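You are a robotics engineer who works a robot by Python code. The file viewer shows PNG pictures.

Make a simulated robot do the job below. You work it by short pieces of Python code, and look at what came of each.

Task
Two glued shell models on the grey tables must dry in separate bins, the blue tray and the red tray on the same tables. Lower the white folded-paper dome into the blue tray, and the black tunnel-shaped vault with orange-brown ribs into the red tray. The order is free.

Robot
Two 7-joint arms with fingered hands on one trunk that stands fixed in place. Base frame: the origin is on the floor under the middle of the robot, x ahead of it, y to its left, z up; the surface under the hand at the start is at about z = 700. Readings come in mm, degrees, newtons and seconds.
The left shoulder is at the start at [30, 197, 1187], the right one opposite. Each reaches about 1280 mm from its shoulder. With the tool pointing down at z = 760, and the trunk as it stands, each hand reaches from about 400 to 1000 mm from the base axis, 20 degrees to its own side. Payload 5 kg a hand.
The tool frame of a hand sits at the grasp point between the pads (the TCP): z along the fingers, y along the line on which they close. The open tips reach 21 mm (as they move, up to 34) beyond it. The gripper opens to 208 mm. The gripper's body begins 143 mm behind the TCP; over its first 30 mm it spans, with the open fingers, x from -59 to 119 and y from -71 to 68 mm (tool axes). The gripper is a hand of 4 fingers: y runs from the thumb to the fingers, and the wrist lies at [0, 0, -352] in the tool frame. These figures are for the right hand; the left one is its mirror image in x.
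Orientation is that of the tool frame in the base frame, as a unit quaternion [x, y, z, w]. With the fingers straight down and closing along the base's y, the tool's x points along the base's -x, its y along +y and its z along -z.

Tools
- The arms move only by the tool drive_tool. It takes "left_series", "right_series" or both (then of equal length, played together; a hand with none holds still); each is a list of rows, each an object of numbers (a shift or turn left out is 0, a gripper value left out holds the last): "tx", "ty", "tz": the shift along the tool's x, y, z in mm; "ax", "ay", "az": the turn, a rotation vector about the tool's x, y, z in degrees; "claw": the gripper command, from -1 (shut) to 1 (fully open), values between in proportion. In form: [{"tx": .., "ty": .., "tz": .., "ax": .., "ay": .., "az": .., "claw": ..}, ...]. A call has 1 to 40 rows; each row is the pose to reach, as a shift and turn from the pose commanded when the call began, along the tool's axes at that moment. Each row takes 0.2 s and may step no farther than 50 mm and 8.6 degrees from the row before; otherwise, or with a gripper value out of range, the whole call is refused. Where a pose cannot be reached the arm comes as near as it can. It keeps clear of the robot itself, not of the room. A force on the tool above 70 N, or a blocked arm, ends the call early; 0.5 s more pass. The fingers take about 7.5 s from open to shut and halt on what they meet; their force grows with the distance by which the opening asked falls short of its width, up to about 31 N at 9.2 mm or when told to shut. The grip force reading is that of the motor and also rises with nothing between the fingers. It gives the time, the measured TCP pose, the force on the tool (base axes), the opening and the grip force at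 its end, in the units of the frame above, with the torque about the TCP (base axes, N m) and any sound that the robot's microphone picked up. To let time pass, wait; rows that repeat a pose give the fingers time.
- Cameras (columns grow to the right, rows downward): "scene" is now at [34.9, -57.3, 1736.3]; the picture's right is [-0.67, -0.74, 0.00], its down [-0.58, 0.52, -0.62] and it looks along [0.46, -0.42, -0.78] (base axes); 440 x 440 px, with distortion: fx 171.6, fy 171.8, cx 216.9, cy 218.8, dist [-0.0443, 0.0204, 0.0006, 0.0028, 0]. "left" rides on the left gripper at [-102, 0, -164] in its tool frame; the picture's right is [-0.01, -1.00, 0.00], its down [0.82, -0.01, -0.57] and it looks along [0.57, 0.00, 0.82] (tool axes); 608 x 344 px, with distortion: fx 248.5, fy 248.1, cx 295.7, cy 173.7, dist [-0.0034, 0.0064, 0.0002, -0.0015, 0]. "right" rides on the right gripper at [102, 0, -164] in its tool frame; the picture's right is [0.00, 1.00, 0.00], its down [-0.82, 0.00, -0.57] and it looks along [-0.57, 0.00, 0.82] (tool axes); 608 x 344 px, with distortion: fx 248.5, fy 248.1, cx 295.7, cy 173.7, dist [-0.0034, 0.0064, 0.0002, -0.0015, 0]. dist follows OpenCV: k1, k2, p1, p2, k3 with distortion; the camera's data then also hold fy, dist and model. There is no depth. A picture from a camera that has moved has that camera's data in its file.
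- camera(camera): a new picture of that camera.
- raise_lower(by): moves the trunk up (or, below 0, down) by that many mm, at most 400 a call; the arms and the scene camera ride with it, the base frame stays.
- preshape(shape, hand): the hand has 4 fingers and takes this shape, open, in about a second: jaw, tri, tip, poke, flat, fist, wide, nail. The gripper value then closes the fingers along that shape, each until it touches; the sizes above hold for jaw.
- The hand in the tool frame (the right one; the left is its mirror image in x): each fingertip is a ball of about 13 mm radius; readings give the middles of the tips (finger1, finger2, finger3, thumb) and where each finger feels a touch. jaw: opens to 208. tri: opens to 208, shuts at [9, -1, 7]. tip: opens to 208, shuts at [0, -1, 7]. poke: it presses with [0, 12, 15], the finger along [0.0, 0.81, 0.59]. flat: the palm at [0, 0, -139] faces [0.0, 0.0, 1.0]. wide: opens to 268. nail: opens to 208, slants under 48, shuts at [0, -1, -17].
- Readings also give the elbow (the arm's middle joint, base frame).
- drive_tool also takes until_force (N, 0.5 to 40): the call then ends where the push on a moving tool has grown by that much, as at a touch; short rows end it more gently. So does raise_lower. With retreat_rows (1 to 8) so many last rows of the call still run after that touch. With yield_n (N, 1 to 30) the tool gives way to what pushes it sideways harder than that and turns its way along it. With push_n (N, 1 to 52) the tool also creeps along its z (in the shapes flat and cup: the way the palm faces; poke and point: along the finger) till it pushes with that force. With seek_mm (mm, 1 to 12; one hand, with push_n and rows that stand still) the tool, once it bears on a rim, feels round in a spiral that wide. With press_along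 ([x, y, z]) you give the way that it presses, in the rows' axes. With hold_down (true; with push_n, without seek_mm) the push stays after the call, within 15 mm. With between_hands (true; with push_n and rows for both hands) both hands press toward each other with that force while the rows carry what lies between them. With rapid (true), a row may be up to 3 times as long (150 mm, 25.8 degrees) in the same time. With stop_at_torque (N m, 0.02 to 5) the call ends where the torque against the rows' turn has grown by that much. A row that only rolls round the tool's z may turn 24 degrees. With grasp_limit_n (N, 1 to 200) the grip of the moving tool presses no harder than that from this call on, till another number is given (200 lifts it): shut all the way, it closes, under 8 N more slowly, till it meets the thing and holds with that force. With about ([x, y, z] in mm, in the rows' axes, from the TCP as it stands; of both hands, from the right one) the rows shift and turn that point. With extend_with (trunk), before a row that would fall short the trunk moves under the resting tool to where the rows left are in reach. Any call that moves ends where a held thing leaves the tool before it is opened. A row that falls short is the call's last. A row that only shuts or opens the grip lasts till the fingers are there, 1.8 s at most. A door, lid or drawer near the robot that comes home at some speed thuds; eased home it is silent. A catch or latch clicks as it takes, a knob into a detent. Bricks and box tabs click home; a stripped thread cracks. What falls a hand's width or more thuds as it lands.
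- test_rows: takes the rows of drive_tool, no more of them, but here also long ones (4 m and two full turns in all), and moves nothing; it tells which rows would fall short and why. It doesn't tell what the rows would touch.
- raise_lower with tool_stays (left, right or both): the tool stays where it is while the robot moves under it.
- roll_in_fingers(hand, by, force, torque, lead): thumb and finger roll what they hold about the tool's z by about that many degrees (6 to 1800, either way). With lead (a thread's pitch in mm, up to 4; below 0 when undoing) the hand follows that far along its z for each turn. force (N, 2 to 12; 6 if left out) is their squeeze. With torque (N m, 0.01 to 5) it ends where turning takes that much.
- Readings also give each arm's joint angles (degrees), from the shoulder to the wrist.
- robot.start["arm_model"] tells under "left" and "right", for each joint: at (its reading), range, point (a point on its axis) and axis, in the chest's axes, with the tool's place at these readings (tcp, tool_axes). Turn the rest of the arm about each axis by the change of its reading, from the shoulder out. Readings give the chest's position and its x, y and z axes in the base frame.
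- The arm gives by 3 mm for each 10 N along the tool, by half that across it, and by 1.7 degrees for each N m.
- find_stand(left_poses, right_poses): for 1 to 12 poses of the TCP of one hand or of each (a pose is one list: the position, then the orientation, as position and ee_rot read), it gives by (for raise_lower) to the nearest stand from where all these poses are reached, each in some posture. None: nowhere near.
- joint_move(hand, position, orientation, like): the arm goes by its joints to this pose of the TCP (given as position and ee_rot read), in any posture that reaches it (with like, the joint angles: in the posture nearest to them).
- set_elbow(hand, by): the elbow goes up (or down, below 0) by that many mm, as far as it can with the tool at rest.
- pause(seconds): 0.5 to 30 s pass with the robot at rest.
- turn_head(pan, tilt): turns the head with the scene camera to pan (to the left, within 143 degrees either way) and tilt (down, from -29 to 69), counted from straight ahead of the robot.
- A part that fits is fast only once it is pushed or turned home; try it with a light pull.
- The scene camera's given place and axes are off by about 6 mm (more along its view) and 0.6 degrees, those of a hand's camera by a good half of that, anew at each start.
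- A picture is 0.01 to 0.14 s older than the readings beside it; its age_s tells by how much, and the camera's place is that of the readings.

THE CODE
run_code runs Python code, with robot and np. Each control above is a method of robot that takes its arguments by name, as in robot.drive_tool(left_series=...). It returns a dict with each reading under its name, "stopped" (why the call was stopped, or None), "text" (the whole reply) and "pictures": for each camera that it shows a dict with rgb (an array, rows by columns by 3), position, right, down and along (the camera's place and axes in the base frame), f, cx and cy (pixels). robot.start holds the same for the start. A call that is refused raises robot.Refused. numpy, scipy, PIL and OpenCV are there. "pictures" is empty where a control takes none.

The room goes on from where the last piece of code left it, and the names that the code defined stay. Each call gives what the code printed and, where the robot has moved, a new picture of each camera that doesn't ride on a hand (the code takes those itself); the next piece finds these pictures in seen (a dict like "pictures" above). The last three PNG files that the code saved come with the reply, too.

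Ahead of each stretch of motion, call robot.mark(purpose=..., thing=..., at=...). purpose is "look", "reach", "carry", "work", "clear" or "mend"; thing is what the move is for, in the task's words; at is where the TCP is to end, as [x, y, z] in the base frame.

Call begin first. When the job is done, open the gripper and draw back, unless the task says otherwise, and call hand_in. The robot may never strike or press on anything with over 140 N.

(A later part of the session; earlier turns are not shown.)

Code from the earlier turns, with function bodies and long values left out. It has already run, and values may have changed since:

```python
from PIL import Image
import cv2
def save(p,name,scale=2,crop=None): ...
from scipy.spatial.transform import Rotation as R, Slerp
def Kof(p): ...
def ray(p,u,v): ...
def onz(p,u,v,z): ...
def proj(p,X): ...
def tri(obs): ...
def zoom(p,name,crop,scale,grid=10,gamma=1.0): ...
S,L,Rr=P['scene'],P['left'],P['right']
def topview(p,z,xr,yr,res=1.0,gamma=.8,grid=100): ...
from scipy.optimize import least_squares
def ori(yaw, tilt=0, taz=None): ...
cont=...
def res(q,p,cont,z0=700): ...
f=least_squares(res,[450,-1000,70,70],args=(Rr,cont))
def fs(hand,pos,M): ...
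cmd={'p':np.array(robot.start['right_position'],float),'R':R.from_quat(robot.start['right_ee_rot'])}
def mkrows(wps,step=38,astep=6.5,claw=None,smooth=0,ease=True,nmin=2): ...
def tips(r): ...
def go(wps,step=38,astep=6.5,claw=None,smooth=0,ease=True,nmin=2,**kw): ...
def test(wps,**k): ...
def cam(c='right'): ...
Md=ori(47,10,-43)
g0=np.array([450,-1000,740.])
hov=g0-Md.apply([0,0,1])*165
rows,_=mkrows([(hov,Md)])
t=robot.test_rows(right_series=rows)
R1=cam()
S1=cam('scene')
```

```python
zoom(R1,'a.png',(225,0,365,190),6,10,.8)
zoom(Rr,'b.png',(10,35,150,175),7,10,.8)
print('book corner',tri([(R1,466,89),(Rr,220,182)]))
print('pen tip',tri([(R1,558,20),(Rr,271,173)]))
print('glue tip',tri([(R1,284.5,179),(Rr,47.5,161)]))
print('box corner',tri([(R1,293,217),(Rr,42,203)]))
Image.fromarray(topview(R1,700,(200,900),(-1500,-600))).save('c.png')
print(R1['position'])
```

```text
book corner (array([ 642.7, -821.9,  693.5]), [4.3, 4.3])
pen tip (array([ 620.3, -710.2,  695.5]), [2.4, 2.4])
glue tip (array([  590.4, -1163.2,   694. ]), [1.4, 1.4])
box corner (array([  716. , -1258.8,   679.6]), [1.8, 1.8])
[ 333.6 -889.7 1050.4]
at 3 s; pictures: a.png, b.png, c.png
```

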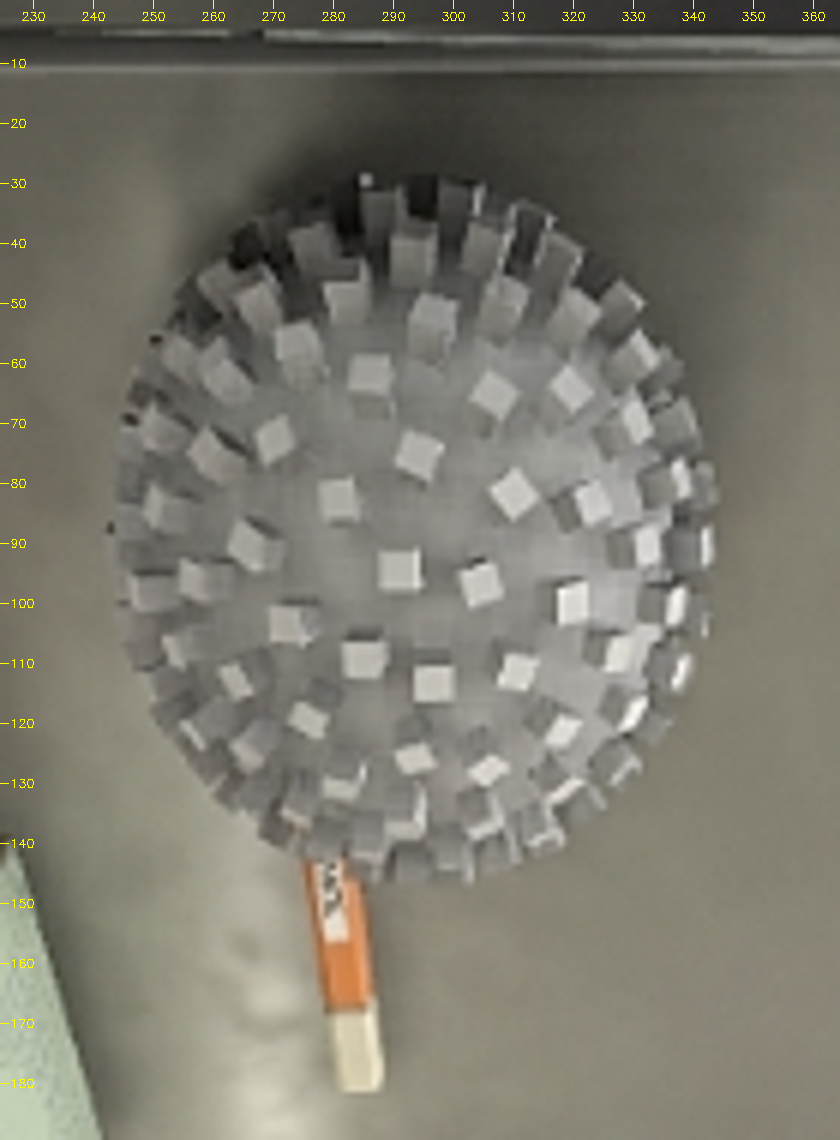

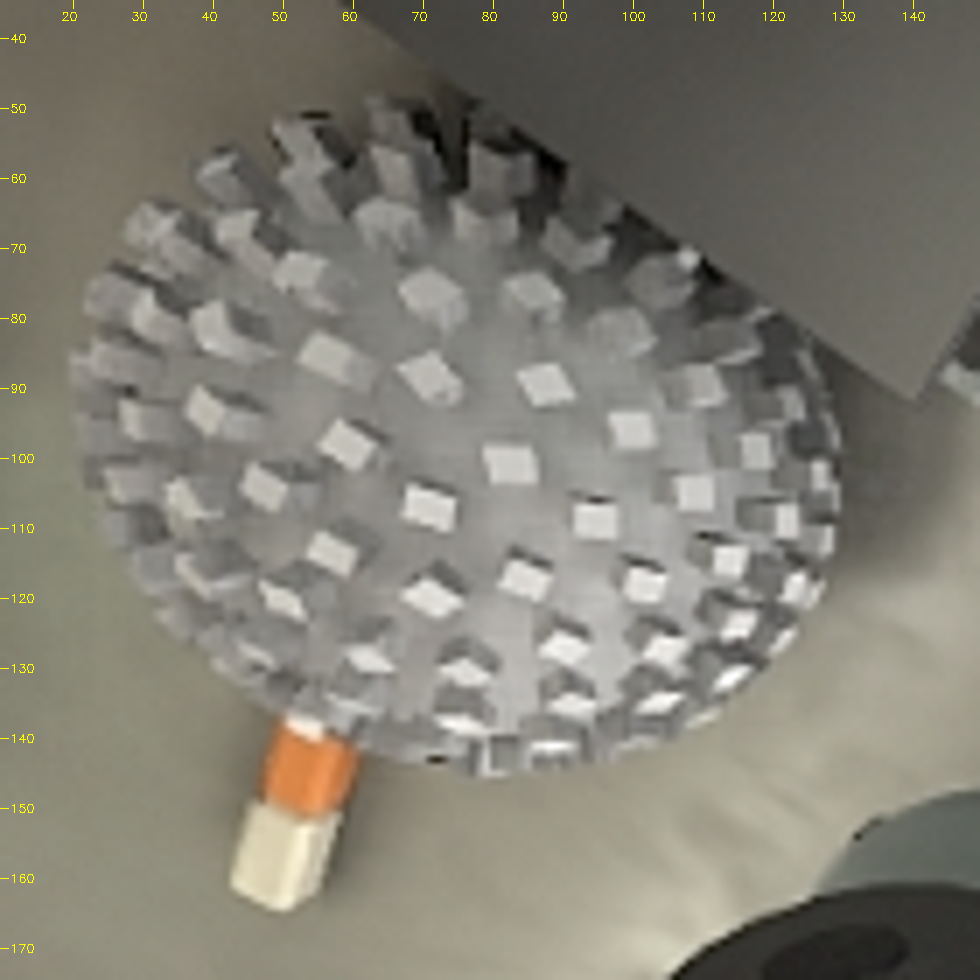

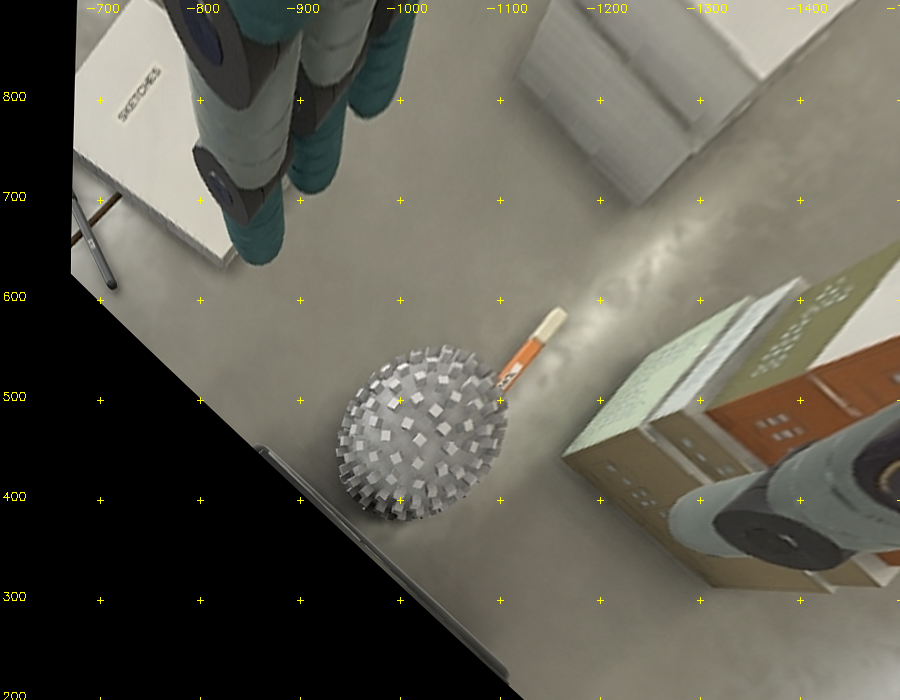

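```python
c0=[(19.5,86),(22,75),(29,65),(41,56),(51,51),(64,48),(22,104),(29,118),(45,132),(62,141),(80,145),(95,143),(112,137),(126,121),(130,105),(127,90)]
c1=[(295,28.5),(305,30),(316,34),(331,48),(338,62),(343.5,78),(343.5,92),(342.5,104),(336,120),(325,134),(317,141),(303,146),(290,146),(270,140),(260,132),(250,118),(244,100),(242.5,87),(245,69),(250,56),(258,44),(265,37),(284,29)]
def res2(q,z0): return res(q,Rr,c0,z0)+res(q,R1,c1,z0)
f=least_squares(lambda q:res2(q[:4],q[4]),[450,-1000,70,70,695]);print(f.x,np.round(f.fun,1))
A=[(291,94.5),(304.5,96.5),(285,109.5),(296.5,113.5),(311,111.5),(320,100),(310,82),(294.3,75),(281,82.5),(266,90),(272,103),(323,83.5),(306.5,65),(286,61.5),(293.5,126),(306,128),(318.5,121.5),(276,119.5),(332.5,90.5),(327.5,108.5),(270,72.5),(319.5,64),(330.5,69.5),(297,51.5),(309,49)]
B=[(82.5,101),(71,107),(94.5,109),(84.5,117.5),(71.5,120),(101.5,118),(108.5,105),(100,96),(87.5,89.5),(70.5,88),(59,98),(57,113.5),(90,127),(76,130.5),(104.5,127.5),(113.5,114.5),(56,85),(86,76.5),(71,76),(47,104),(62.5,128.5),(50,120.5)]
q=f.x
for a in A:
    for b in B:
        X,e=tri([(R1,*a),(Rr,*b)])
        rr=np.linalg.norm((X-[q[0],q[1],q[4]])/[q[2],q[2],q[3]])
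        if e[0]<3 and abs(rr-1)<.15: print(a,b,X,e[0],round(rr,2))
```

```text
[  451.8264923  -1004.11275166    71.36960421    94.26893916
   711.98808743] [-5.5 -4.6 -4.2 -3.6 -2.4 -1.2 -5.3 -3.3 -1.   2.7  5.5  4.   1.8 -6.6
 -5.4 -2.4  4.4  4.   3.4 -0.1 -3.1 -2.1 -2.7 -1.1 -0.5  0.7  2.5  2.6
  2.   2.6  2.2  1.5  0.7  0.8  0.7  1.2  2.8  4.3  4.9]
(291, 94.5) (100, 96) [  478.3 -1040.3   641.9] 2.7 0.97
(311, 111.5) (57, 113.5) [ 448.5 -976.5  808.8] 1.7 1.1
(323, 83.5) (82.5, 101) [ 439.  -951.1  790.2] 2.8 1.13
(323, 83.5) (94.5, 109) [ 454.  -957.7  766.5] 1.9 0.87
(306.5, 65) (87.5, 89.5) [ 426.6 -959.   760.7] 2.3 0.89
(286, 61.5) (71, 76) [ 408.  -973.6  759.9] 2.4 0.9
(318.5, 121.5) (76, 130.5) [ 483.6 -990.6  779.3] 1.3 0.86
(318.5, 121.5) (62.5, 128.5) [ 467.3 -979.7  808.4] 1.1 1.1
(332.5, 90.5) (101.5, 118) [ 469.2 -955.2  764.8] 1.6 0.92
(327.5, 108.5) (90, 127) [ 480.5 -972.6  772.7] 1.6 0.88
(319.5, 64) (100, 96) [ 437.1 -948.1  757.2] 2.3 0.94
(330.5, 69.5) (108.5, 105) [ 451.6 -943.1  755.1] 2.2 0.97
(297, 51.5) (86, 76.5) [ 410.3 -958.6  753. ] 2.3 0.97
at 3 s; pictures: none, as the robot has not moved
```

```python
M_=[((306.5,65),(87.5,89.5)),((286,61.5),(71,76)),((319.5,64),(100,96)),((330.5,69.5),(108.5,105)),((297,51.5),(86,76.5)),((323,83.5),(94.5,109)),((332.5,90.5),(101.5,118)),((327.5,108.5),(90,127)),((318.5,121.5),(76,130.5)),((310,82),(82.5,101)),((304.5,96.5),(71,107)),((294.3,75),(70.5,88)),((291,94.5),(59,98)),((281,82.5),(56,85)),((320,100),(84.5,117.5)),((311,111.5),(71.5,120)),((296.5,113.5),(57,113.5)),((285,109.5),(47,104)),((306,128),(62.5,128.5)),((293.5,126),(50,120.5))]
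XS=[]
for a,b in M_:
    X,e=tri([(R1,*a),(Rr,*b)]);XS.append(X);print(a,X,e[0])
XS=np.array(XS)
def res3(q):
    c=q[:3];s=1/q[3:6];Rz=R.from_euler('z',-q[6],degrees=True);out=[]
    for p,cont in((Rr,c0),(R1,c1)):
        for u,v in cont:
            o,d=ray(p,u,v);o2=Rz.apply(o-c)*s;d2=Rz.apply(d)*s;t=-o2@d2/(d2@d2);X=o2+t*d2
            if X[2]<0: X=o2-d2*o2[2]/d2[2]
            out.append((np.linalg.norm(X)-1)*70)
    out+=list((np.linalg.norm(Rz.apply(XS-c)*s,axis=1)-1)*70)
    return out
f=least_squares(res3,[450,-1000,700,75,70,85,-43]);print(f.x.round(1),np.round(f.fun,1))
```

```text
(306.5, 65) [ 426.6 -959.   760.7] 2.3
(286, 61.5) [ 408.  -973.6  759.9] 2.4
(319.5, 64) [ 437.1 -948.1  757.2] 2.3
(330.5, 69.5) [ 451.6 -943.1  755.1] 2.2
(297, 51.5) [ 410.3 -958.6  753. ] 2.3
(323, 83.5) [ 454.  -957.7  766.5] 1.9
(332.5, 90.5) [ 469.2 -955.2  764.8] 1.6
(327.5, 108.5) [ 480.5 -972.6  772.7] 1.6
(318.5, 121.5) [ 483.6 -990.6  779.3] 1.3
(310, 82) [ 441.  -966.9  769.5] 1.9
(304.5, 96.5) [ 447.4 -981.6  776.4] 1.9
(294.3, 75) [ 422.4 -974.6  769.3] 1.9
(291, 94.5) [ 434.5 -991.5  776.4] 1.8
(281, 82.5) [ 418.2 -992.   769.8] 2.0
(320, 100) [ 464.1 -971.4  775. ] 1.8
(311, 111.5) [ 466.2 -988.   779.8] 1.6
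(296.5, 113.5) [  455.8 -1002.7   780.6] 1.7
(285, 109.5) [  442.  -1009.2   780.3] 1.6
(306, 128) [  480.2 -1008.9   779.4] 1.4
(293.5, 126) [  466.1 -1017.7   781.4] 1.7
[  456.5 -1009.7   717.1    83.8    70.5    65.6   -45.8] [ 0.  -0.2 -1.2 -2.3 -2.  -1.5  0.5  1.5  0.7  1.4  1.8 -0.6 -1.4 -3.4
 -1.1 -0.1  0.6  0.4  0.6 -0.4 -1.6 -0.1 -0.7  0.5 -0.1 -0.7  0.  -1.2
 -2.5 -1.1 -0.4  0.4  0.9  1.6  1.6  1.6  1.8  2.1  1.2 -1.8 -1.6  0.7
  2.8 -0.8  0.9  3.6  3.6  4.1 -1.6 -1.7 -0.8 -2.3 -3.1  2.   0.9 -1.9
 -1.2  0.1 -0.5]
at 3 s; pictures: none, as the robot has not moved
```

```python
zoom(Rr,'a.png',(245,0,455,195),5,10,.6)
zoom(S1,'b.png',(160,208,260,262),12,5,.7)
zoom(R1,'c.png',(60,0,420,60),3,20,.5)
```

```text
at 3 s; pictures: a.png, b.png, c.png
```

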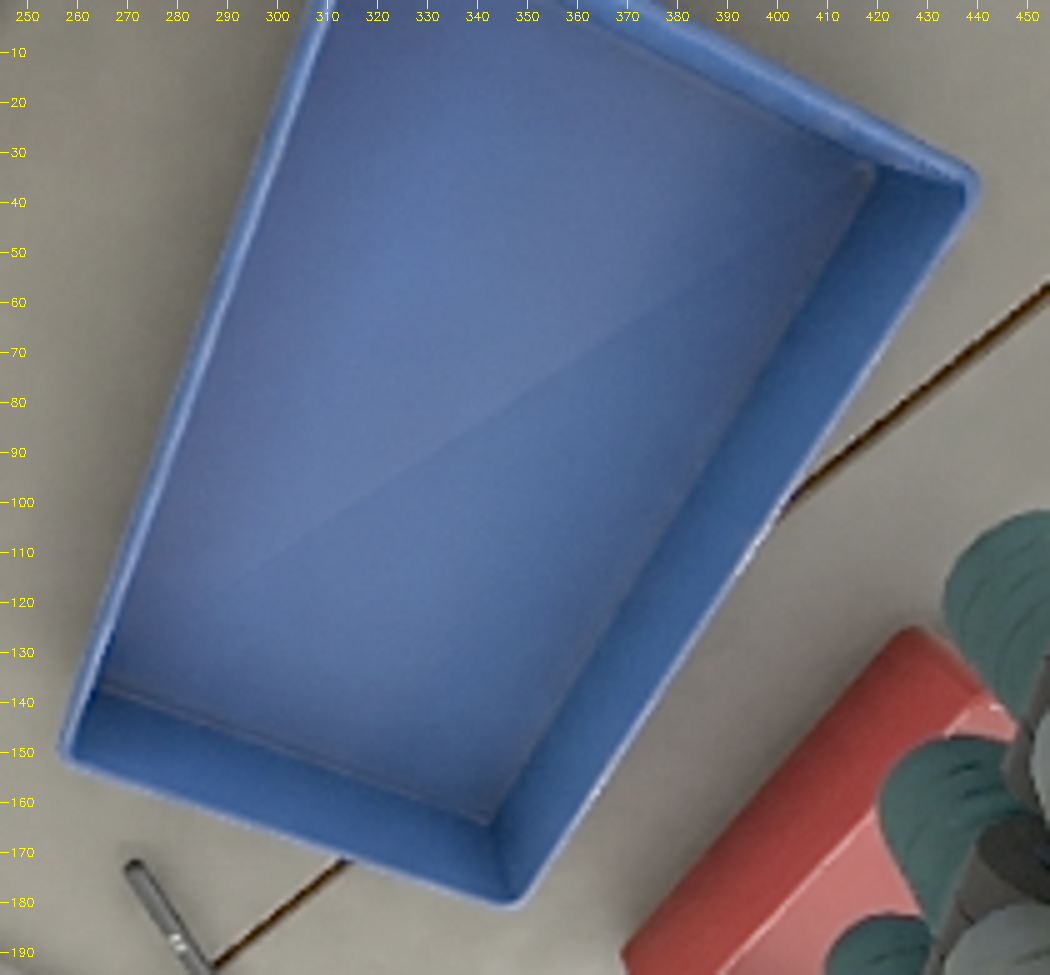

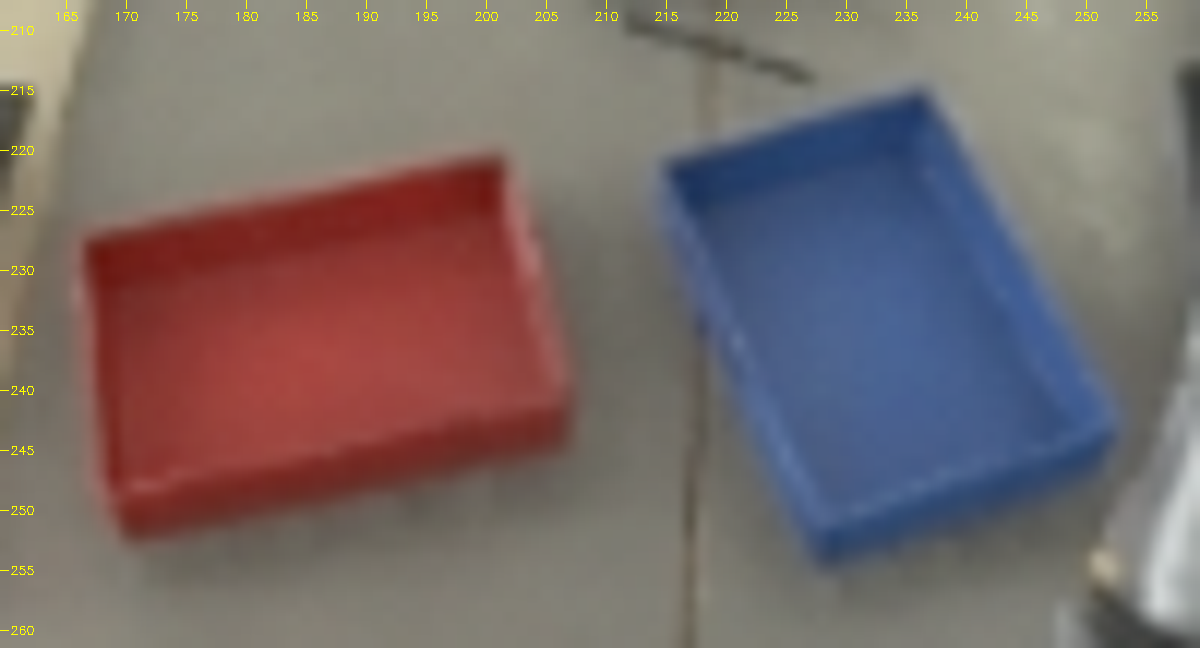

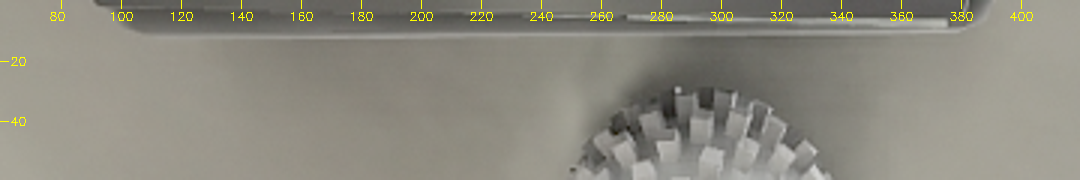

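```python
for z in (690,700,705):
    F=[onz(Rr,*uv,z) for uv in [(420.5,33),(342.5,165),(263,137.5)]]
    print('floor',z,np.round(F).tolist(),np.linalg.norm(F[0]-F[1]).round(),np.linalg.norm(F[2]-F[1]).round())
for z in (745,750,755,760):
    F=[onz(Rr,*uv,z) for uv in [(439,36.5),(347.5,180),(258,150.5)]]
    print('rim',z,np.round(F).tolist(),np.linalg.norm(F[0]-F[1]).round(),np.linalg.norm(F[2]-F[1]).round(),((F[0]+F[2])/2).round(1),np.degrees(np.arctan2(*(F[1]-F[0])[1::-1])).round(1))
print(tri([(Rr,347.5,180.5),(L,582,139),(S,215,221.3)]),tri([(Rr,347.5,180.5),(L,582,139)]))
print(tri([(L,527,242),(S1,252.7,242.7)]))
print('red bottom far right',tri([(Rr,369,191),(L,545,93)]),'top',tri([(L,572,101.5),(Rr,376,209)]))
print('seam/edge',tri([(Rr,505,17),(L,417,212)]),tri([(Rr,505,17),(L,417,212),(S,216.3,269)]))
print('case corner',tri([(R1,381,8),(Rr,163,96)]),tri([(R1,376,6),(Rr,147,90)]))
for z in (690,700,720,740,780): print(z,'case edge',onz(R1,295,11,z).round(),'dome near',onz(R1,295,28.5,z).round())
```

```text
floor 690 [[365.0, -464.0, 690.0], [607.0, -560.0, 690.0], [543.0, -722.0, 690.0]] 261.0 174.0
floor 700 [[364.0, -469.0, 700.0], [601.0, -562.0, 700.0], [538.0, -720.0, 700.0]] 255.0 170.0
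floor 705 [[363.0, -471.0, 705.0], [598.0, -563.0, 705.0], [535.0, -720.0, 705.0]] 252.0 168.0
rim 745 [[364.0, -462.0, 745.0], [606.0, -559.0, 745.0], [541.0, -725.0, 745.0]] 261.0 178.0 [ 452.3 -593.4  745. ] -21.8
rim 750 [[363.0, -465.0, 750.0], [602.0, -560.0, 750.0], [538.0, -724.0, 750.0]] 257.0 176.0 [ 450.6 -594.2  750. ] -21.8
rim 755 [[363.0, -467.0, 755.0], [599.0, -562.0, 755.0], [535.0, -723.0, 755.0]] 254.0 173.0 [ 448.9 -595.   755. ] -21.8
rim 760 [[362.0, -470.0, 760.0], [595.0, -563.0, 760.0], [532.0, -722.0, 760.0]] 251.0 171.0 [ 447.2 -595.9  760. ] -21.8
(array([ 596. , -556.7,  760.7]), [6.1, 8.0, 7.2]) (array([ 591.7, -559.7,  758.6]), [5.6, 5.6])
(array([ 300.2, -611.9,  764.7]), [6.6, 6.6])
red bottom far right (array([ 661.5, -495.1,  703.2]), [5.5, 5.5]) top (array([ 663.2, -494.5,  758.6]), [5.3, 5.3])
seam/edge (array([ 341.2, -342.8,  693.8]), [4.9, 4.9]) (array([ 346. , -341.6,  697.2]), [6.3, 6.7, 6.4])
case corner (array([ 443.9, -866.3,  735.9]), [2.4, 2.4]) (array([ 427.5, -871.2,  765.3]), [0.9, 0.9])
690 case edge [ 387. -942.  690.] dome near [ 401. -956.  690.]
700 case edge [ 386. -941.  700.] dome near [ 399. -954.  700.]
720 case edge [ 383. -938.  720.] dome near [ 396. -950.  720.]
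740 case edge [ 380. -935.  740.] dome near [ 392. -946.  740.]
780 case edge [ 374. -929.  780.] dome near [ 384. -939.  780.]
at 3 s; pictures: none, as the robot has not moved
```

```python
C=np.array([456.5,-1009.7,721.])
for t in (7,8,9,10):
    M=ori(-3,t,-93); zt=M.apply([0,0,1]); g=C-18*zt
    print(t,g.round(1)); test([(g-90*zt,M),(g,M)])
```

```text
7 [  456.6 -1007.5   738.9]
13 every row is in reach
right fingertips at the last pose, as now bent (base frame): [[574.0, -978.0, 729.0], [572.0, -1015.0, 734.0], [570.0, -1052.0, 739.0], [337.0, -1002.0, 736.0]]
8 [  456.6 -1007.2   738.8]
13 every row is in reach
right fingertips at the last pose, as now bent (base frame): [[574.0, -978.0, 729.0], [572.0, -1015.0, 734.0], [570.0, -1051.0, 739.0], [337.0, -1002.0, 736.0]]
9 [  456.6 -1006.9   738.8]
13 every row is in reach
right fingertips at the last pose, as now bent (base frame): [[574.0, -978.0, 728.0], [572.0, -1015.0, 734.0], [570.0, -1051.0, 740.0], [337.0, -1002.0, 736.0]]
10 [  456.7 -1006.6   738.7]
13 every row is in reach
right fingertips at the last pose, as now bent (base frame): [[574.0, -978.0, 727.0], [572.0, -1015.0, 734.0], [570.0, -1051.0, 740.0], [337.0, -1002.0, 736.0]]
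at 3 s; pictures: scene
```

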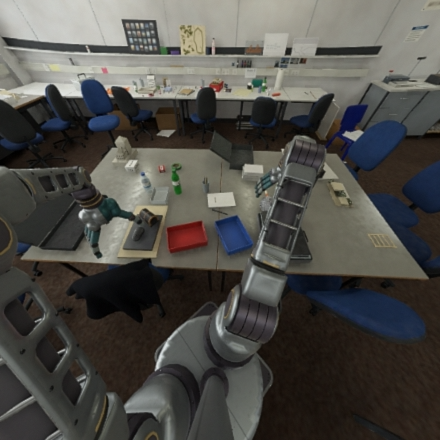

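```python
Md=ori(-3,8,-93); zt=Md.apply([0,0,1]); g=C-18*zt
robot.mark(purpose='reach',thing='white folded-paper dome',at=[float(v) for v in g])
r=go([(g+[0,4,88],Md)],claw=0.75)
R2=cam()
zoom(R2,'a.png',(0,0,608,344),2,20,.8)
Image.fromarray(topview(R2,715,(250,700),(-1250,-800),.5,grid=50)).save('b.png')
print(R2['position'])
```

```text
clock: 5.8
right_position: [455.9, -1002.9, 830.8]
right_ee_rot: [0.724, 0.686, -0.048, 0.05]
right_wrist_force: [-0.5, 0.3, -0.3]
right_torque: [0.01, -0.01, 0.02]
right_width: 179.5
right_gripper_force: 0.0
right_shape: jaw
right_fingertips: [[36.7, 102.5, 7.2], [0.0, 103.2, 7.6], [-36.8, 103.2, 7.9], [0.6, -106.4, 6.0]]
right_joint angles: [49.4, 49.2, -22.7, 52.0, 4.5, 55.9, -59.4]
right_elbow: [270.2, -580.7, 1347.8]
right joints allow a turn about the tool's z of: [250.0, -130.0]
trunk travel left (down, up): [-40.0, 450.0]
chest position: [4.9, -3.1, 1185.3]
chest axes: [[1.0, 0.0, -0.0037], [0.0, 1.0, 0.0034], [0.0037, -0.0034, 1.0]]
head pan, tilt: [-42.2, 51.2]
tips [[560.2, -973.1, 819.3], [558.9, -1009.5, 823.9], [557.0, -1045.9, 828.7], [349.7, -997.5, 824.1]]
[ 462.6 -879.2  978.5]
at 6 s; pictures: scene, a.png, b.png
```

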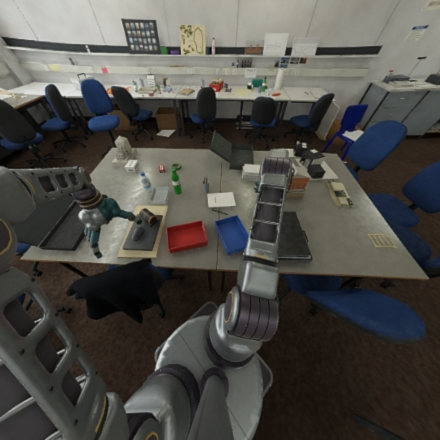

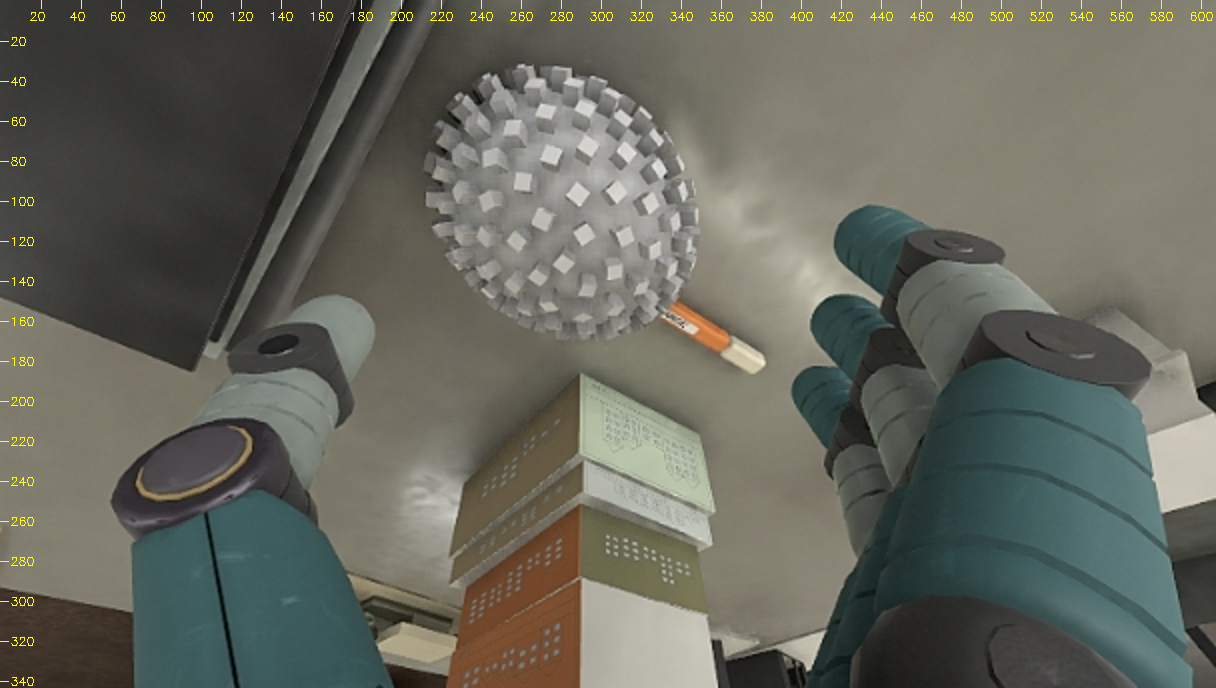

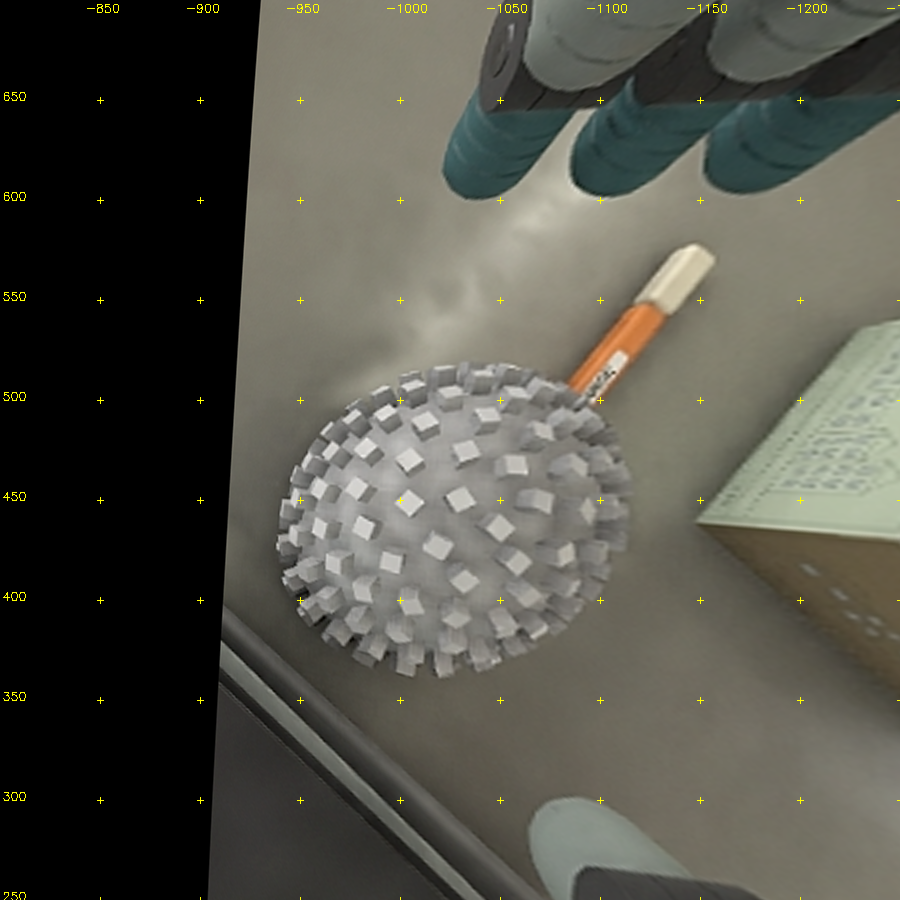

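```python
zoom(R2,'a.png',(200,20,390,200),6,10,.8)
print('glue tip',tri([(R1,284.5,179),(R2,378,182)]),tri([(Rr,47.5,161),(R2,378,182)]))
print('bld corner',tri([(R1,225,139),(R2,290,186)]))
Image.fromarray(topview(R1,715,(250,700),(-1250,-800),.5,grid=50)).save('b.png')
for p in (Rr,R1,R2): print(p['position'],p['right'],p['down'],p['along'],p['age_s'])
```

```text
glue tip (array([  569.3, -1141.6,   721. ]), [0.1, 0.1]) (array([  562.9, -1117. ,   739.7]), [4.5, 4.5])
bld corner (array([  439.1, -1155.9,   707.3]), [0.4, 0.4])
[ 323.7 -657.6 1128.5] [0.0043 1.     0.0011] [ 0.8206 -0.0042  0.5716] [ 0.5716 -0.0015 -0.8206] 0.033
[ 333.6 -889.7 1050.4] [ 0.6842  0.7293 -0.003 ] [ 0.5167 -0.4819  0.7076] [ 0.5147 -0.4856 -0.7066] 0.017
[ 462.6 -879.2  978.5] [ 0.9983 -0.0589  0.0057] [-0.0471 -0.7324  0.6792] [-0.0358 -0.6783 -0.7339] 0.044
at 6 s; pictures: a.png, b.png
```

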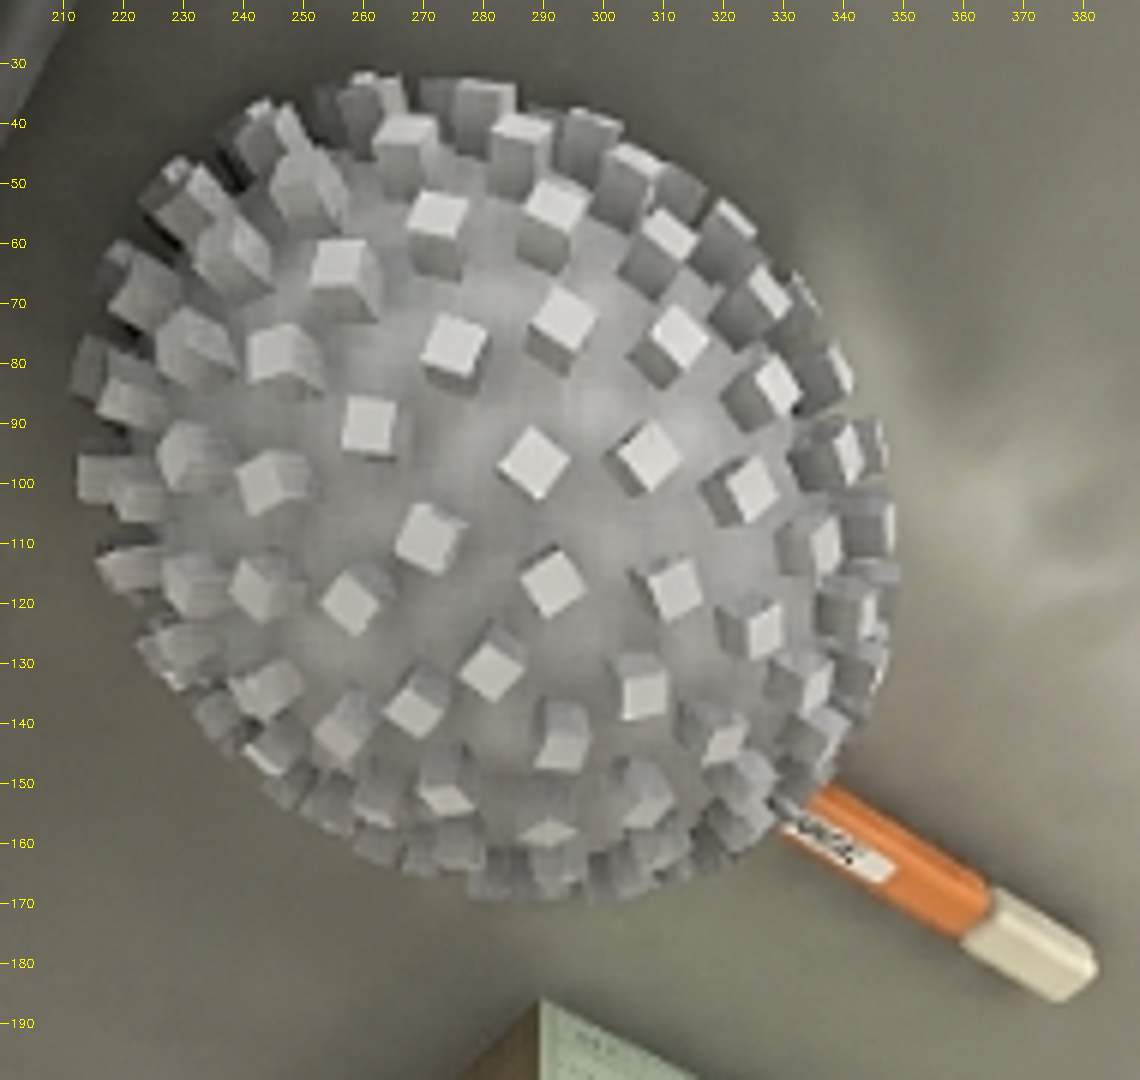

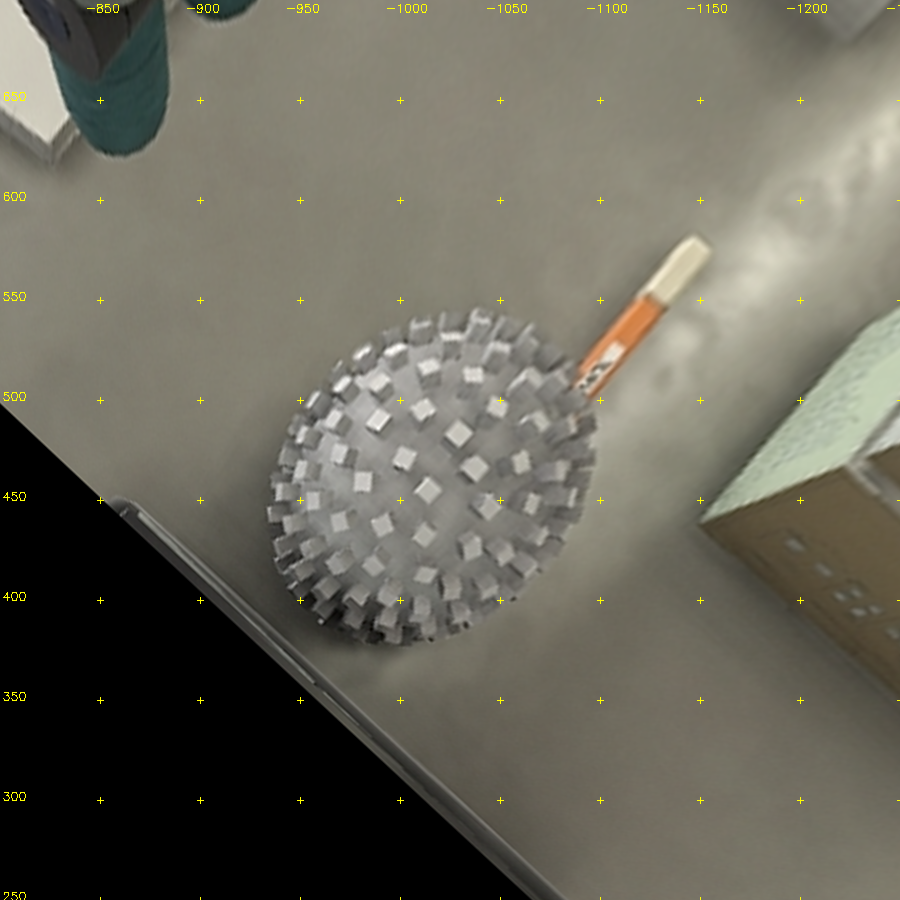

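```python
B2=[(270.5,109.5),(288.5,97),(275,77),(261,90),(293.5,72),(308,95.5),(292,117),(281,131.5),(243,100),(258,120),(313,75.5),(325,101),(312,117.5),(307,135.5),(327,125),(268.5,138),(245.5,78),(256,63),(272.5,55),(292.5,54),(311,59),(329.5,84),(337,111),(293,145),(267,41.5),(286.5,41),(242,118)]
for a,b in M_:
    out=[]
    for c in B2:
        X,e=tri([(R1,*a),(R2,*c)])
        if e[0]<1.5 and 750<X[2]<830: out.append((c,X.tolist(),e[0]))
    print(a,out)
```

```text
(306.5, 65) [((245.5, 78), [418.7, -955.1, 779.2], 0.8)]
(286, 61.5) []
(319.5, 64) [((256, 63), [428.5, -945.0, 776.1], 0.9)]
(330.5, 69.5) [((272.5, 55), [442.0, -940.2, 774.6], 1.0)]
(297, 51.5) []
(323, 83.5) [((275, 77), [443.3, -952.8, 787.7], 0.5), ((293.5, 72), [456.8, -961.0, 756.0], 1.1)]
(332.5, 90.5) [((275, 77), [445.8, -944.3, 811.0], 0.1), ((293.5, 72), [457.7, -950.5, 786.0], 0.4)]
(327.5, 108.5) [((308, 95.5), [468.0, -966.5, 793.6], 0.5)]
(318.5, 121.5) [((312, 117.5), [470.6, -982.5, 800.4], 0.2)]
(310, 82) [((261, 90), [431.4, -961.4, 790.0], 0.4)]
(304.5, 96.5) [((270.5, 109.5), [437.5, -975.1, 796.4], 0.6)]
(294.3, 75) [((261, 90), [425.4, -978.9, 752.6], 0.5), ((243, 100), [415.0, -969.5, 787.9], 0.8)]
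(291, 94.5) [((258, 120), [425.8, -984.5, 795.8], 0.5)]
(281, 82.5) [((242, 118), [410.9, -985.6, 788.6], 0.7)]
(320, 100) [((288.5, 97), [452.7, -965.5, 795.9], 0.7)]
(311, 111.5) [((292, 117), [454.5, -980.5, 800.9], 0.6)]
(296.5, 113.5) [((281, 131.5), [444.5, -993.5, 801.8], 0.1), ((268.5, 138), [436.3, -986.0, 820.8], 0.5)]
(285, 109.5) [((281, 131.5), [442.0, -1010.5, 776.0], 0.2), ((268.5, 138), [432.8, -1000.5, 799.7], 0.3)]
(306, 128) [((307, 135.5), [466.1, -998.2, 802.8], 0.1), ((327, 125), [487.7, -1015.5, 761.6], 0.6), ((293, 145), [454.5, -989.1, 826.0], 1.2)]
(293.5, 126) [((307, 135.5), [467.2, -1019.5, 773.8], 1.3), ((293, 145), [453.7, -1006.9, 803.3], 0.1)]
at 6 s; pictures: none, as the robot has not moved
```

```python
m2={(306.5,65):(245.5,78),(319.5,64):(256,63),(330.5,69.5):(272.5,55),(323,83.5):(275,77),(332.5,90.5):(293.5,72),(327.5,108.5):(308,95.5),(318.5,121.5):(312,117.5),(310,82):(261,90),(304.5,96.5):(270.5,109.5),(294.3,75):(243,100),(291,94.5):(258,120),(281,82.5):(242,118),(320,100):(288.5,97),(311,111.5):(292,117),(296.5,113.5):(281,131.5),(285,109.5):(268.5,138),(306,128):(307,135.5),(293.5,126):(293,145)}
V={'Rr':(Rr,'r'),'R1':(R1,'r'),'R2':(R2,'r'),'L':(L,'l'),'S':(S,'s'),'S1':(S1,'s')}
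tracks=[]
for a,b in M_:
    t={'R1':a,'Rr':b}
    if a in m2: t['R2']=m2[a]
    tracks.append(t)
extra={'glue':{'R1':(284.5,179),'R2':(378,182),'Rr':(47.5,161)},'bld':{'R1':(225,139),'R2':(290,186)},
'pen':{'R1':(558,20),'Rr':(271,173),'S1':(227,214)},'bookc':{'R1':(468,92),'Rr':(220,183),'S1':(235.3,205.5)},'boxc':{'R1':(293,217),'Rr':(42,203)},
'blueFL':{'Rr':(347.5,180.5),'L':(582,139),'S':(214.7,221)},'blueNL':{'Rr':(440,35.5),'S':(227.5,251.5)},'blueFR':{'Rr':(257,150.5),'S1':(236.7,215)},
'redFR':{'L':(572,101.5),'Rr':(376,209),'S':(202,220.3)},'redFL':{'L':(473,22),'S':(166,227.5)},'redNL':{'L':(393,121),'S':(168.7,249)},'seam':{'Rr':(505,17),'L':(417,212),'S':(216.3,269)},
'board':{'S':(156,257),'L':(342,93)},'dark':{'S':(151.7,249.5),'L':(350.5,63.5)},'bookNL':{'S':(208,207),'Rr':(302,226)},'bookFL':{'S':(207,193.5),'Rr':(266.5,259.5)}}
names=['stud']*len(tracks)+list(extra); tracks+=list(extra.values())
def corr(p,e):
    M=np.array([p['right'],p['down'],p['along']],float).T
    M2=M@R.from_rotvec(np.radians(e[:3])).as_matrix()
    q=dict(p);q['position']=np.array(p['position'])+M@e[3:6];q['right'],q['down'],q['along']=M2.T
    return q
def BA(V,tracks,pv=(.05,.5)):
    ks=list(V);X0=np.array([tri([(V[k][0],*uv) for k,uv in t.items()])[0] for t in tracks])
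    def cams(x):
        E={'r':x[0:6],'l':x[6:12],'s':x[12:18]}
        return {k:corr(V[k][0],E[V[k][1]]+x[18+6*i:24+6*i]) for i,k in enumerate(ks)}
    n0=18+6*len(ks)
    def fun(x):
        cs=cams(x);X=x[n0:].reshape(-1,3);out=[]
        for k in ks:
            idx=[i for i,t in enumerate(tracks) if k in t]
            out+=list(((proj(cs[k],X[idx])-np.array([tracks[i][k] for i in idx]))/.6).ravel())
        sg=np.r_[[.35]*3,[3.5]*3,[.35]*3,[3.5]*3,[.6]*3,[6,6,10],([pv[0]]*3+[pv[1]]*3)*len(ks)]
        return np.r_[out,x[:n0]/sg]
    f=least_squares(fun,np.r_[np.zeros(n0),X0.ravel()],loss='soft_l1',f_scale=2)
    return f,cams(f.x),f.x[n0:].reshape(-1,3),n0
f,cs,X,n0=BA(V,tracks)
print(f.cost,len(f.fun));print(f.x[:n0].reshape(-1,6).round(2))
for n,x in zip(names,X): print(n,x.round(1))
```

```text
12.05453314648183 246
[[ 0.16 -0.1   0.41 -0.7  -6.09 -2.52]
 [ 0.12  0.3  -0.07  1.09 -0.99 -1.32]
 [-0.28  0.52  0.04  3.61  1.06 -2.4 ]
 [ 0.02  0.01 -0.01 -0.01 -0.1  -0.03]
 [-0.02 -0.    0.01 -0.    0.15  0.01]
 [ 0.   -0.01  0.    0.   -0.15 -0.02]
 [ 0.    0.01 -0.    0.02 -0.02 -0.03]
 [-0.    0.01  0.    0.04  0.01 -0.01]
 [-0.   -0.   -0.   -0.02 -0.    0.  ]]
stud [ 416.6 -952.4  767.1]
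stud [ 398.3 -966.3  766.7]
stud [ 426.9 -942.   763.5]
stud [ 441.1 -937.3  761.5]
stud [ 400.7 -951.9  759.9]
stud [ 442.4 -950.4  774.5]
stud [ 457.5 -948.3  772.4]
stud [ 468.3 -965.4  780. ]
stud [ 470.8 -982.4  787. ]
stud [ 429.8 -959.3  777.3]
stud [ 436.1 -973.8  783.9]
stud [ 412.5 -967.7  775.7]
stud [ 423.6 -983.4  783.6]
stud [ 408.1 -984.4  776.4]
stud [ 452.2 -964.2  782.6]
stud [ 453.9 -979.9  787.7]
stud [ 443.3 -993.1  789.3]
stud [  430.8 -1000.3   787.6]
stud [ 466.2 -998.7  789.1]
stud [  452.9 -1007.3   790.7]
glue [  573.  -1149.1   704.6]
bld [  436.7 -1161.4   691.3]
pen [ 608.3 -710.9  701.6]
bookc [ 630.1 -820.4  704.1]
boxc [  688.4 -1236.2   695. ]
blueFL [ 591.  -563.7  755.6]
blueNL [ 356.1 -463.5  748.9]
blueFR [ 527.4 -725.9  751.4]
redFR [ 663.  -498.1  755.4]
redFL [ 780.2 -273.   760. ]
redNL [ 624.6 -193.9  756. ]
seam [ 339.1 -346.7  693.6]
board [ 659.7 -104.3  706.8]
dark [ 715.5 -109.7  724.5]
bookNL [ 765.9 -646.3  702.9]
bookFL [ 890.5 -741.9  705.9]
at 6 s; pictures: none, as the robot has not moved
```

```python
Er=f.x[:6].copy();Es=f.x[12:18].copy();El=f.x[6:12].copy()
c2=[(260,31),(278,32),(298,37),(309,45),(321,53),(333,65),(341,80),(346,90),(349,104),(349,115),(347,130),(341,143),(329,156),(314,165),(301,170),(279,169),(260,162),(246,153),(233,139),(222,127),(215.5,114),(212.5,101),(211,84),(218,60),(228,46),(243,36)]
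XS=X[:20]
def res3(q,circ=False):
    c=q[:3];s=1/np.array([q[3],q[3] if circ else q[4],q[5]]);Rz=R.from_euler('z',-q[6],degrees=True);out=[]
    for p,cont in((cs['Rr'],c0),(cs['R1'],c1),(cs['R2'],c2)):
        for u,v in cont:
            o,d=ray(p,u,v);o2=Rz.apply(o-c)*s;d2=Rz.apply(d)*s;t=-o2@d2/(d2@d2);Y=o2+t*d2
            if Y[2]<0: Y=o2-d2*o2[2]/d2[2]
            out.append((np.linalg.norm(Y)-1)*70)
    out+=list((np.linalg.norm(Rz.apply(XS-c)*s,axis=1)-1)*70)
    return out
for circ in (True,False):
    ff=least_squares(res3,[450,-1000,700,75,70,85,-43],args=(circ,));print(ff.x.round(1),np.std(ff.fun).round(2))
print('case',tri([(cs['R1'],381,8),(cs['Rr'],163,96)]),tri([(cs['R1'],376,6),(cs['Rr'],147,90)]))
for z in (700,720,740,760,780): print(z,onz(cs['R1'],295,11,z).round(),onz(cs['R1'],200,12,z).round(),onz(cs['R2'],215,0,z).round(),onz(cs['R2'],150,145,z).round())
im=cv2.resize(R2['rgb'],None,fx=2,fy=2,interpolation=cv2.INTER_CUBIC)
for p,col in((R2,(255,0,0)),(cs['R2'],(0,255,0))):
    for T in tips(r):
        d=T-p['position'];d/=np.linalg.norm(d);a=np.cross(d,[0,0,1]);a/=np.linalg.norm(a);b=np.cross(d,a)
        uv=proj(p,[T+13*(np.cos(t)*a+np.sin(t)*b) for t in np.linspace(0,6.28,40)])
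        cv2.polylines(im,[np.round(uv*2+.5).astype(np.int32)],True,col,1)
Image.fromarray(im[150:500,250:1000]).resize((1500,700)).save('a.png')
```

```text
[  443.1 -1000.6   724.5    72.5    70.     67.7 46817. ] 3.42
[  444.  -1001.1   726.5    78.9    67.5    64.1   -48.6] 1.77
case (array([ 434.4, -862.6,  742.2]), [0.2, 0.2]) (array([ 418.3, -867.4,  771. ]), [1.1, 1.1])
700 [ 381. -936.  700.] [  303. -1019.   700.] [ 389. -905.  700.] [  255. -1059.   700.]
720 [ 378. -933.  720.] [  305. -1011.   720.] [ 394. -903.  720.] [  270. -1046.   720.]
740 [ 375. -930.  740.] [  306. -1004.   740.] [ 400. -900.  740.] [  285. -1032.   740.]
760 [ 372. -927.  760.] [ 308. -996.  760.] [ 405. -898.  760.] [  300. -1019.   760.]
780 [ 369. -924.  780.] [ 309. -988.  780.] [ 410. -896.  780.] [  315. -1005.   780.]
at 6 s; pictures: a.png
```

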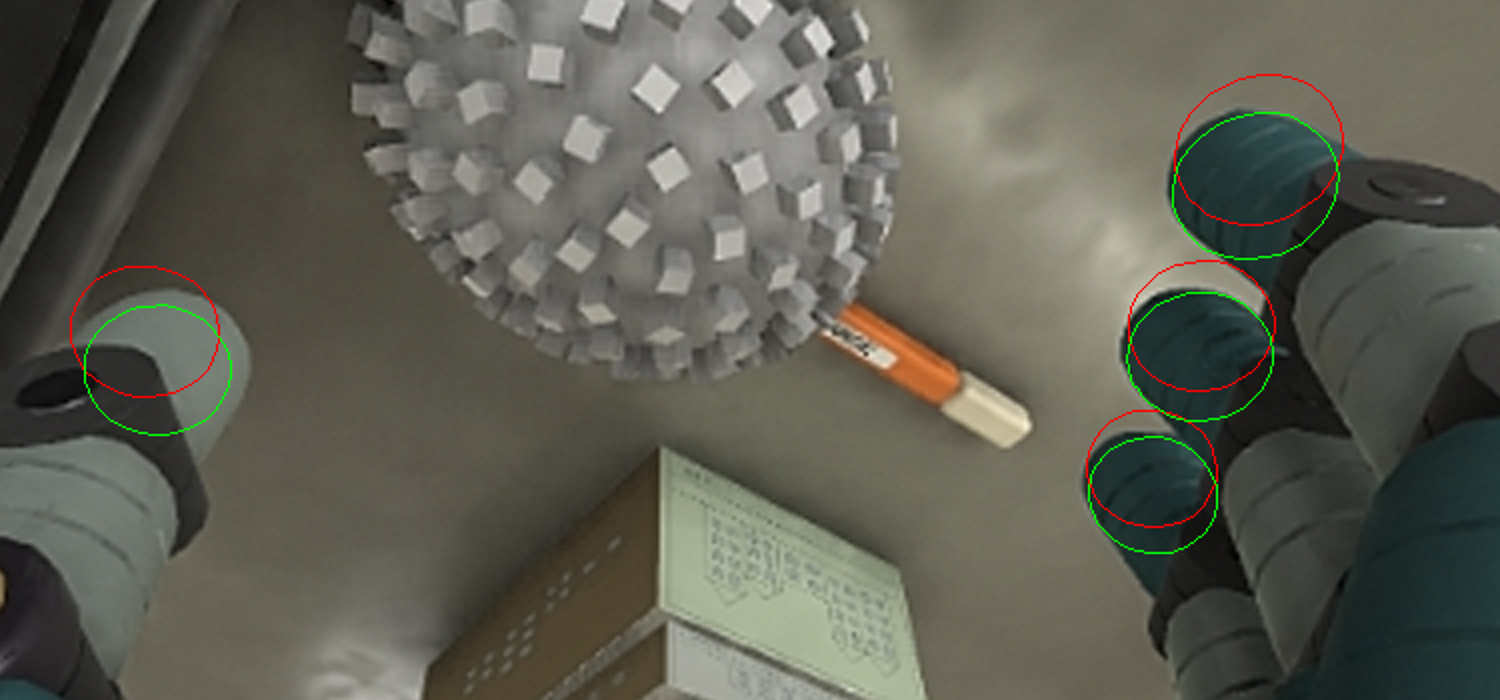

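```python
def camr(): return corr(cam('right'),Er)
off=np.array(r['right_position'])-cmd['p']; cmd['p']=cmd['p']+off
C=np.array([445,-1001,719.])
Md=ori(0,8,-90); zt=Md.apply([0,0,1]); g=C-7*zt+Md.apply([0,1.5,0])
robot.mark(purpose='reach',thing='white folded-paper dome',at=[float(v) for v in g])
wp=[(g+[0,1,65],Md),(g,Md)]
rows,_=mkrows(wp,step=12,astep=2,smooth=1.5);t=robot.test_rows(right_series=rows)['text'];print(t)
if t.startswith('every'):
    r=go(wp,step=12,astep=2,smooth=1.5,claw=0.63,until_force=5)
    R3=camr();zoom(R3,'a.png',(0,0,608,344),2,20,.8)
```

```text
every row is in reach
right fingertips at the last pose, as now bent (base frame): [[550.0, -965.0, 713.0], [550.0, -1002.0, 718.0], [550.0, -1038.0, 723.0], [341.0, -1002.0, 719.0]]
clock: 10.9
right_position: [447.5, -1001.4, 726.8]
right_ee_rot: [0.706, 0.704, -0.047, 0.053]
right_wrist_force: [-0.3, 0.5, 1.2]
right_torque: [0.09, -0.06, 0.03]
right_width: 169.9
right_gripper_force: 0.0
right_shape: jaw
right_fingertips: [[37.1, 97.1, 8.6], [-0.1, 98.3, 8.9], [-37.5, 96.2, 9.3], [0.0, -100.2, 5.4]]
right_touch: [[44.6, 104.4, 21.5], -, -, -]
right_joint angles: [52.4, 55.4, -20.2, 52.6, 4.9, 48.2, -62.9]
right_elbow: [268.2, -595.5, 1293.8]
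right joints allow a turn about the tool's z of: [250.0, -130.0]
trunk travel left (down, up): [-40.0, 450.0]
chest position: [4.8, -2.9, 1185.4]
chest axes: [[1.0, 0.0, -0.0036], [0.0, 1.0, 0.0032], [0.0036, -0.0032, 1.0]]
head pan, tilt: [-42.2, 51.2]
stopped in row 11 (right hand): the force on the tool changed by as much as was asked; the commanded pose now lies on the row's line, as far along as the tool got
tips [[544.8, -966.1, 713.9], [545.9, -1003.0, 718.9], [543.6, -1040.1, 723.7], [347.3, -1001.9, 720.6]]
at 11 s; pictures: scene, a.png
```

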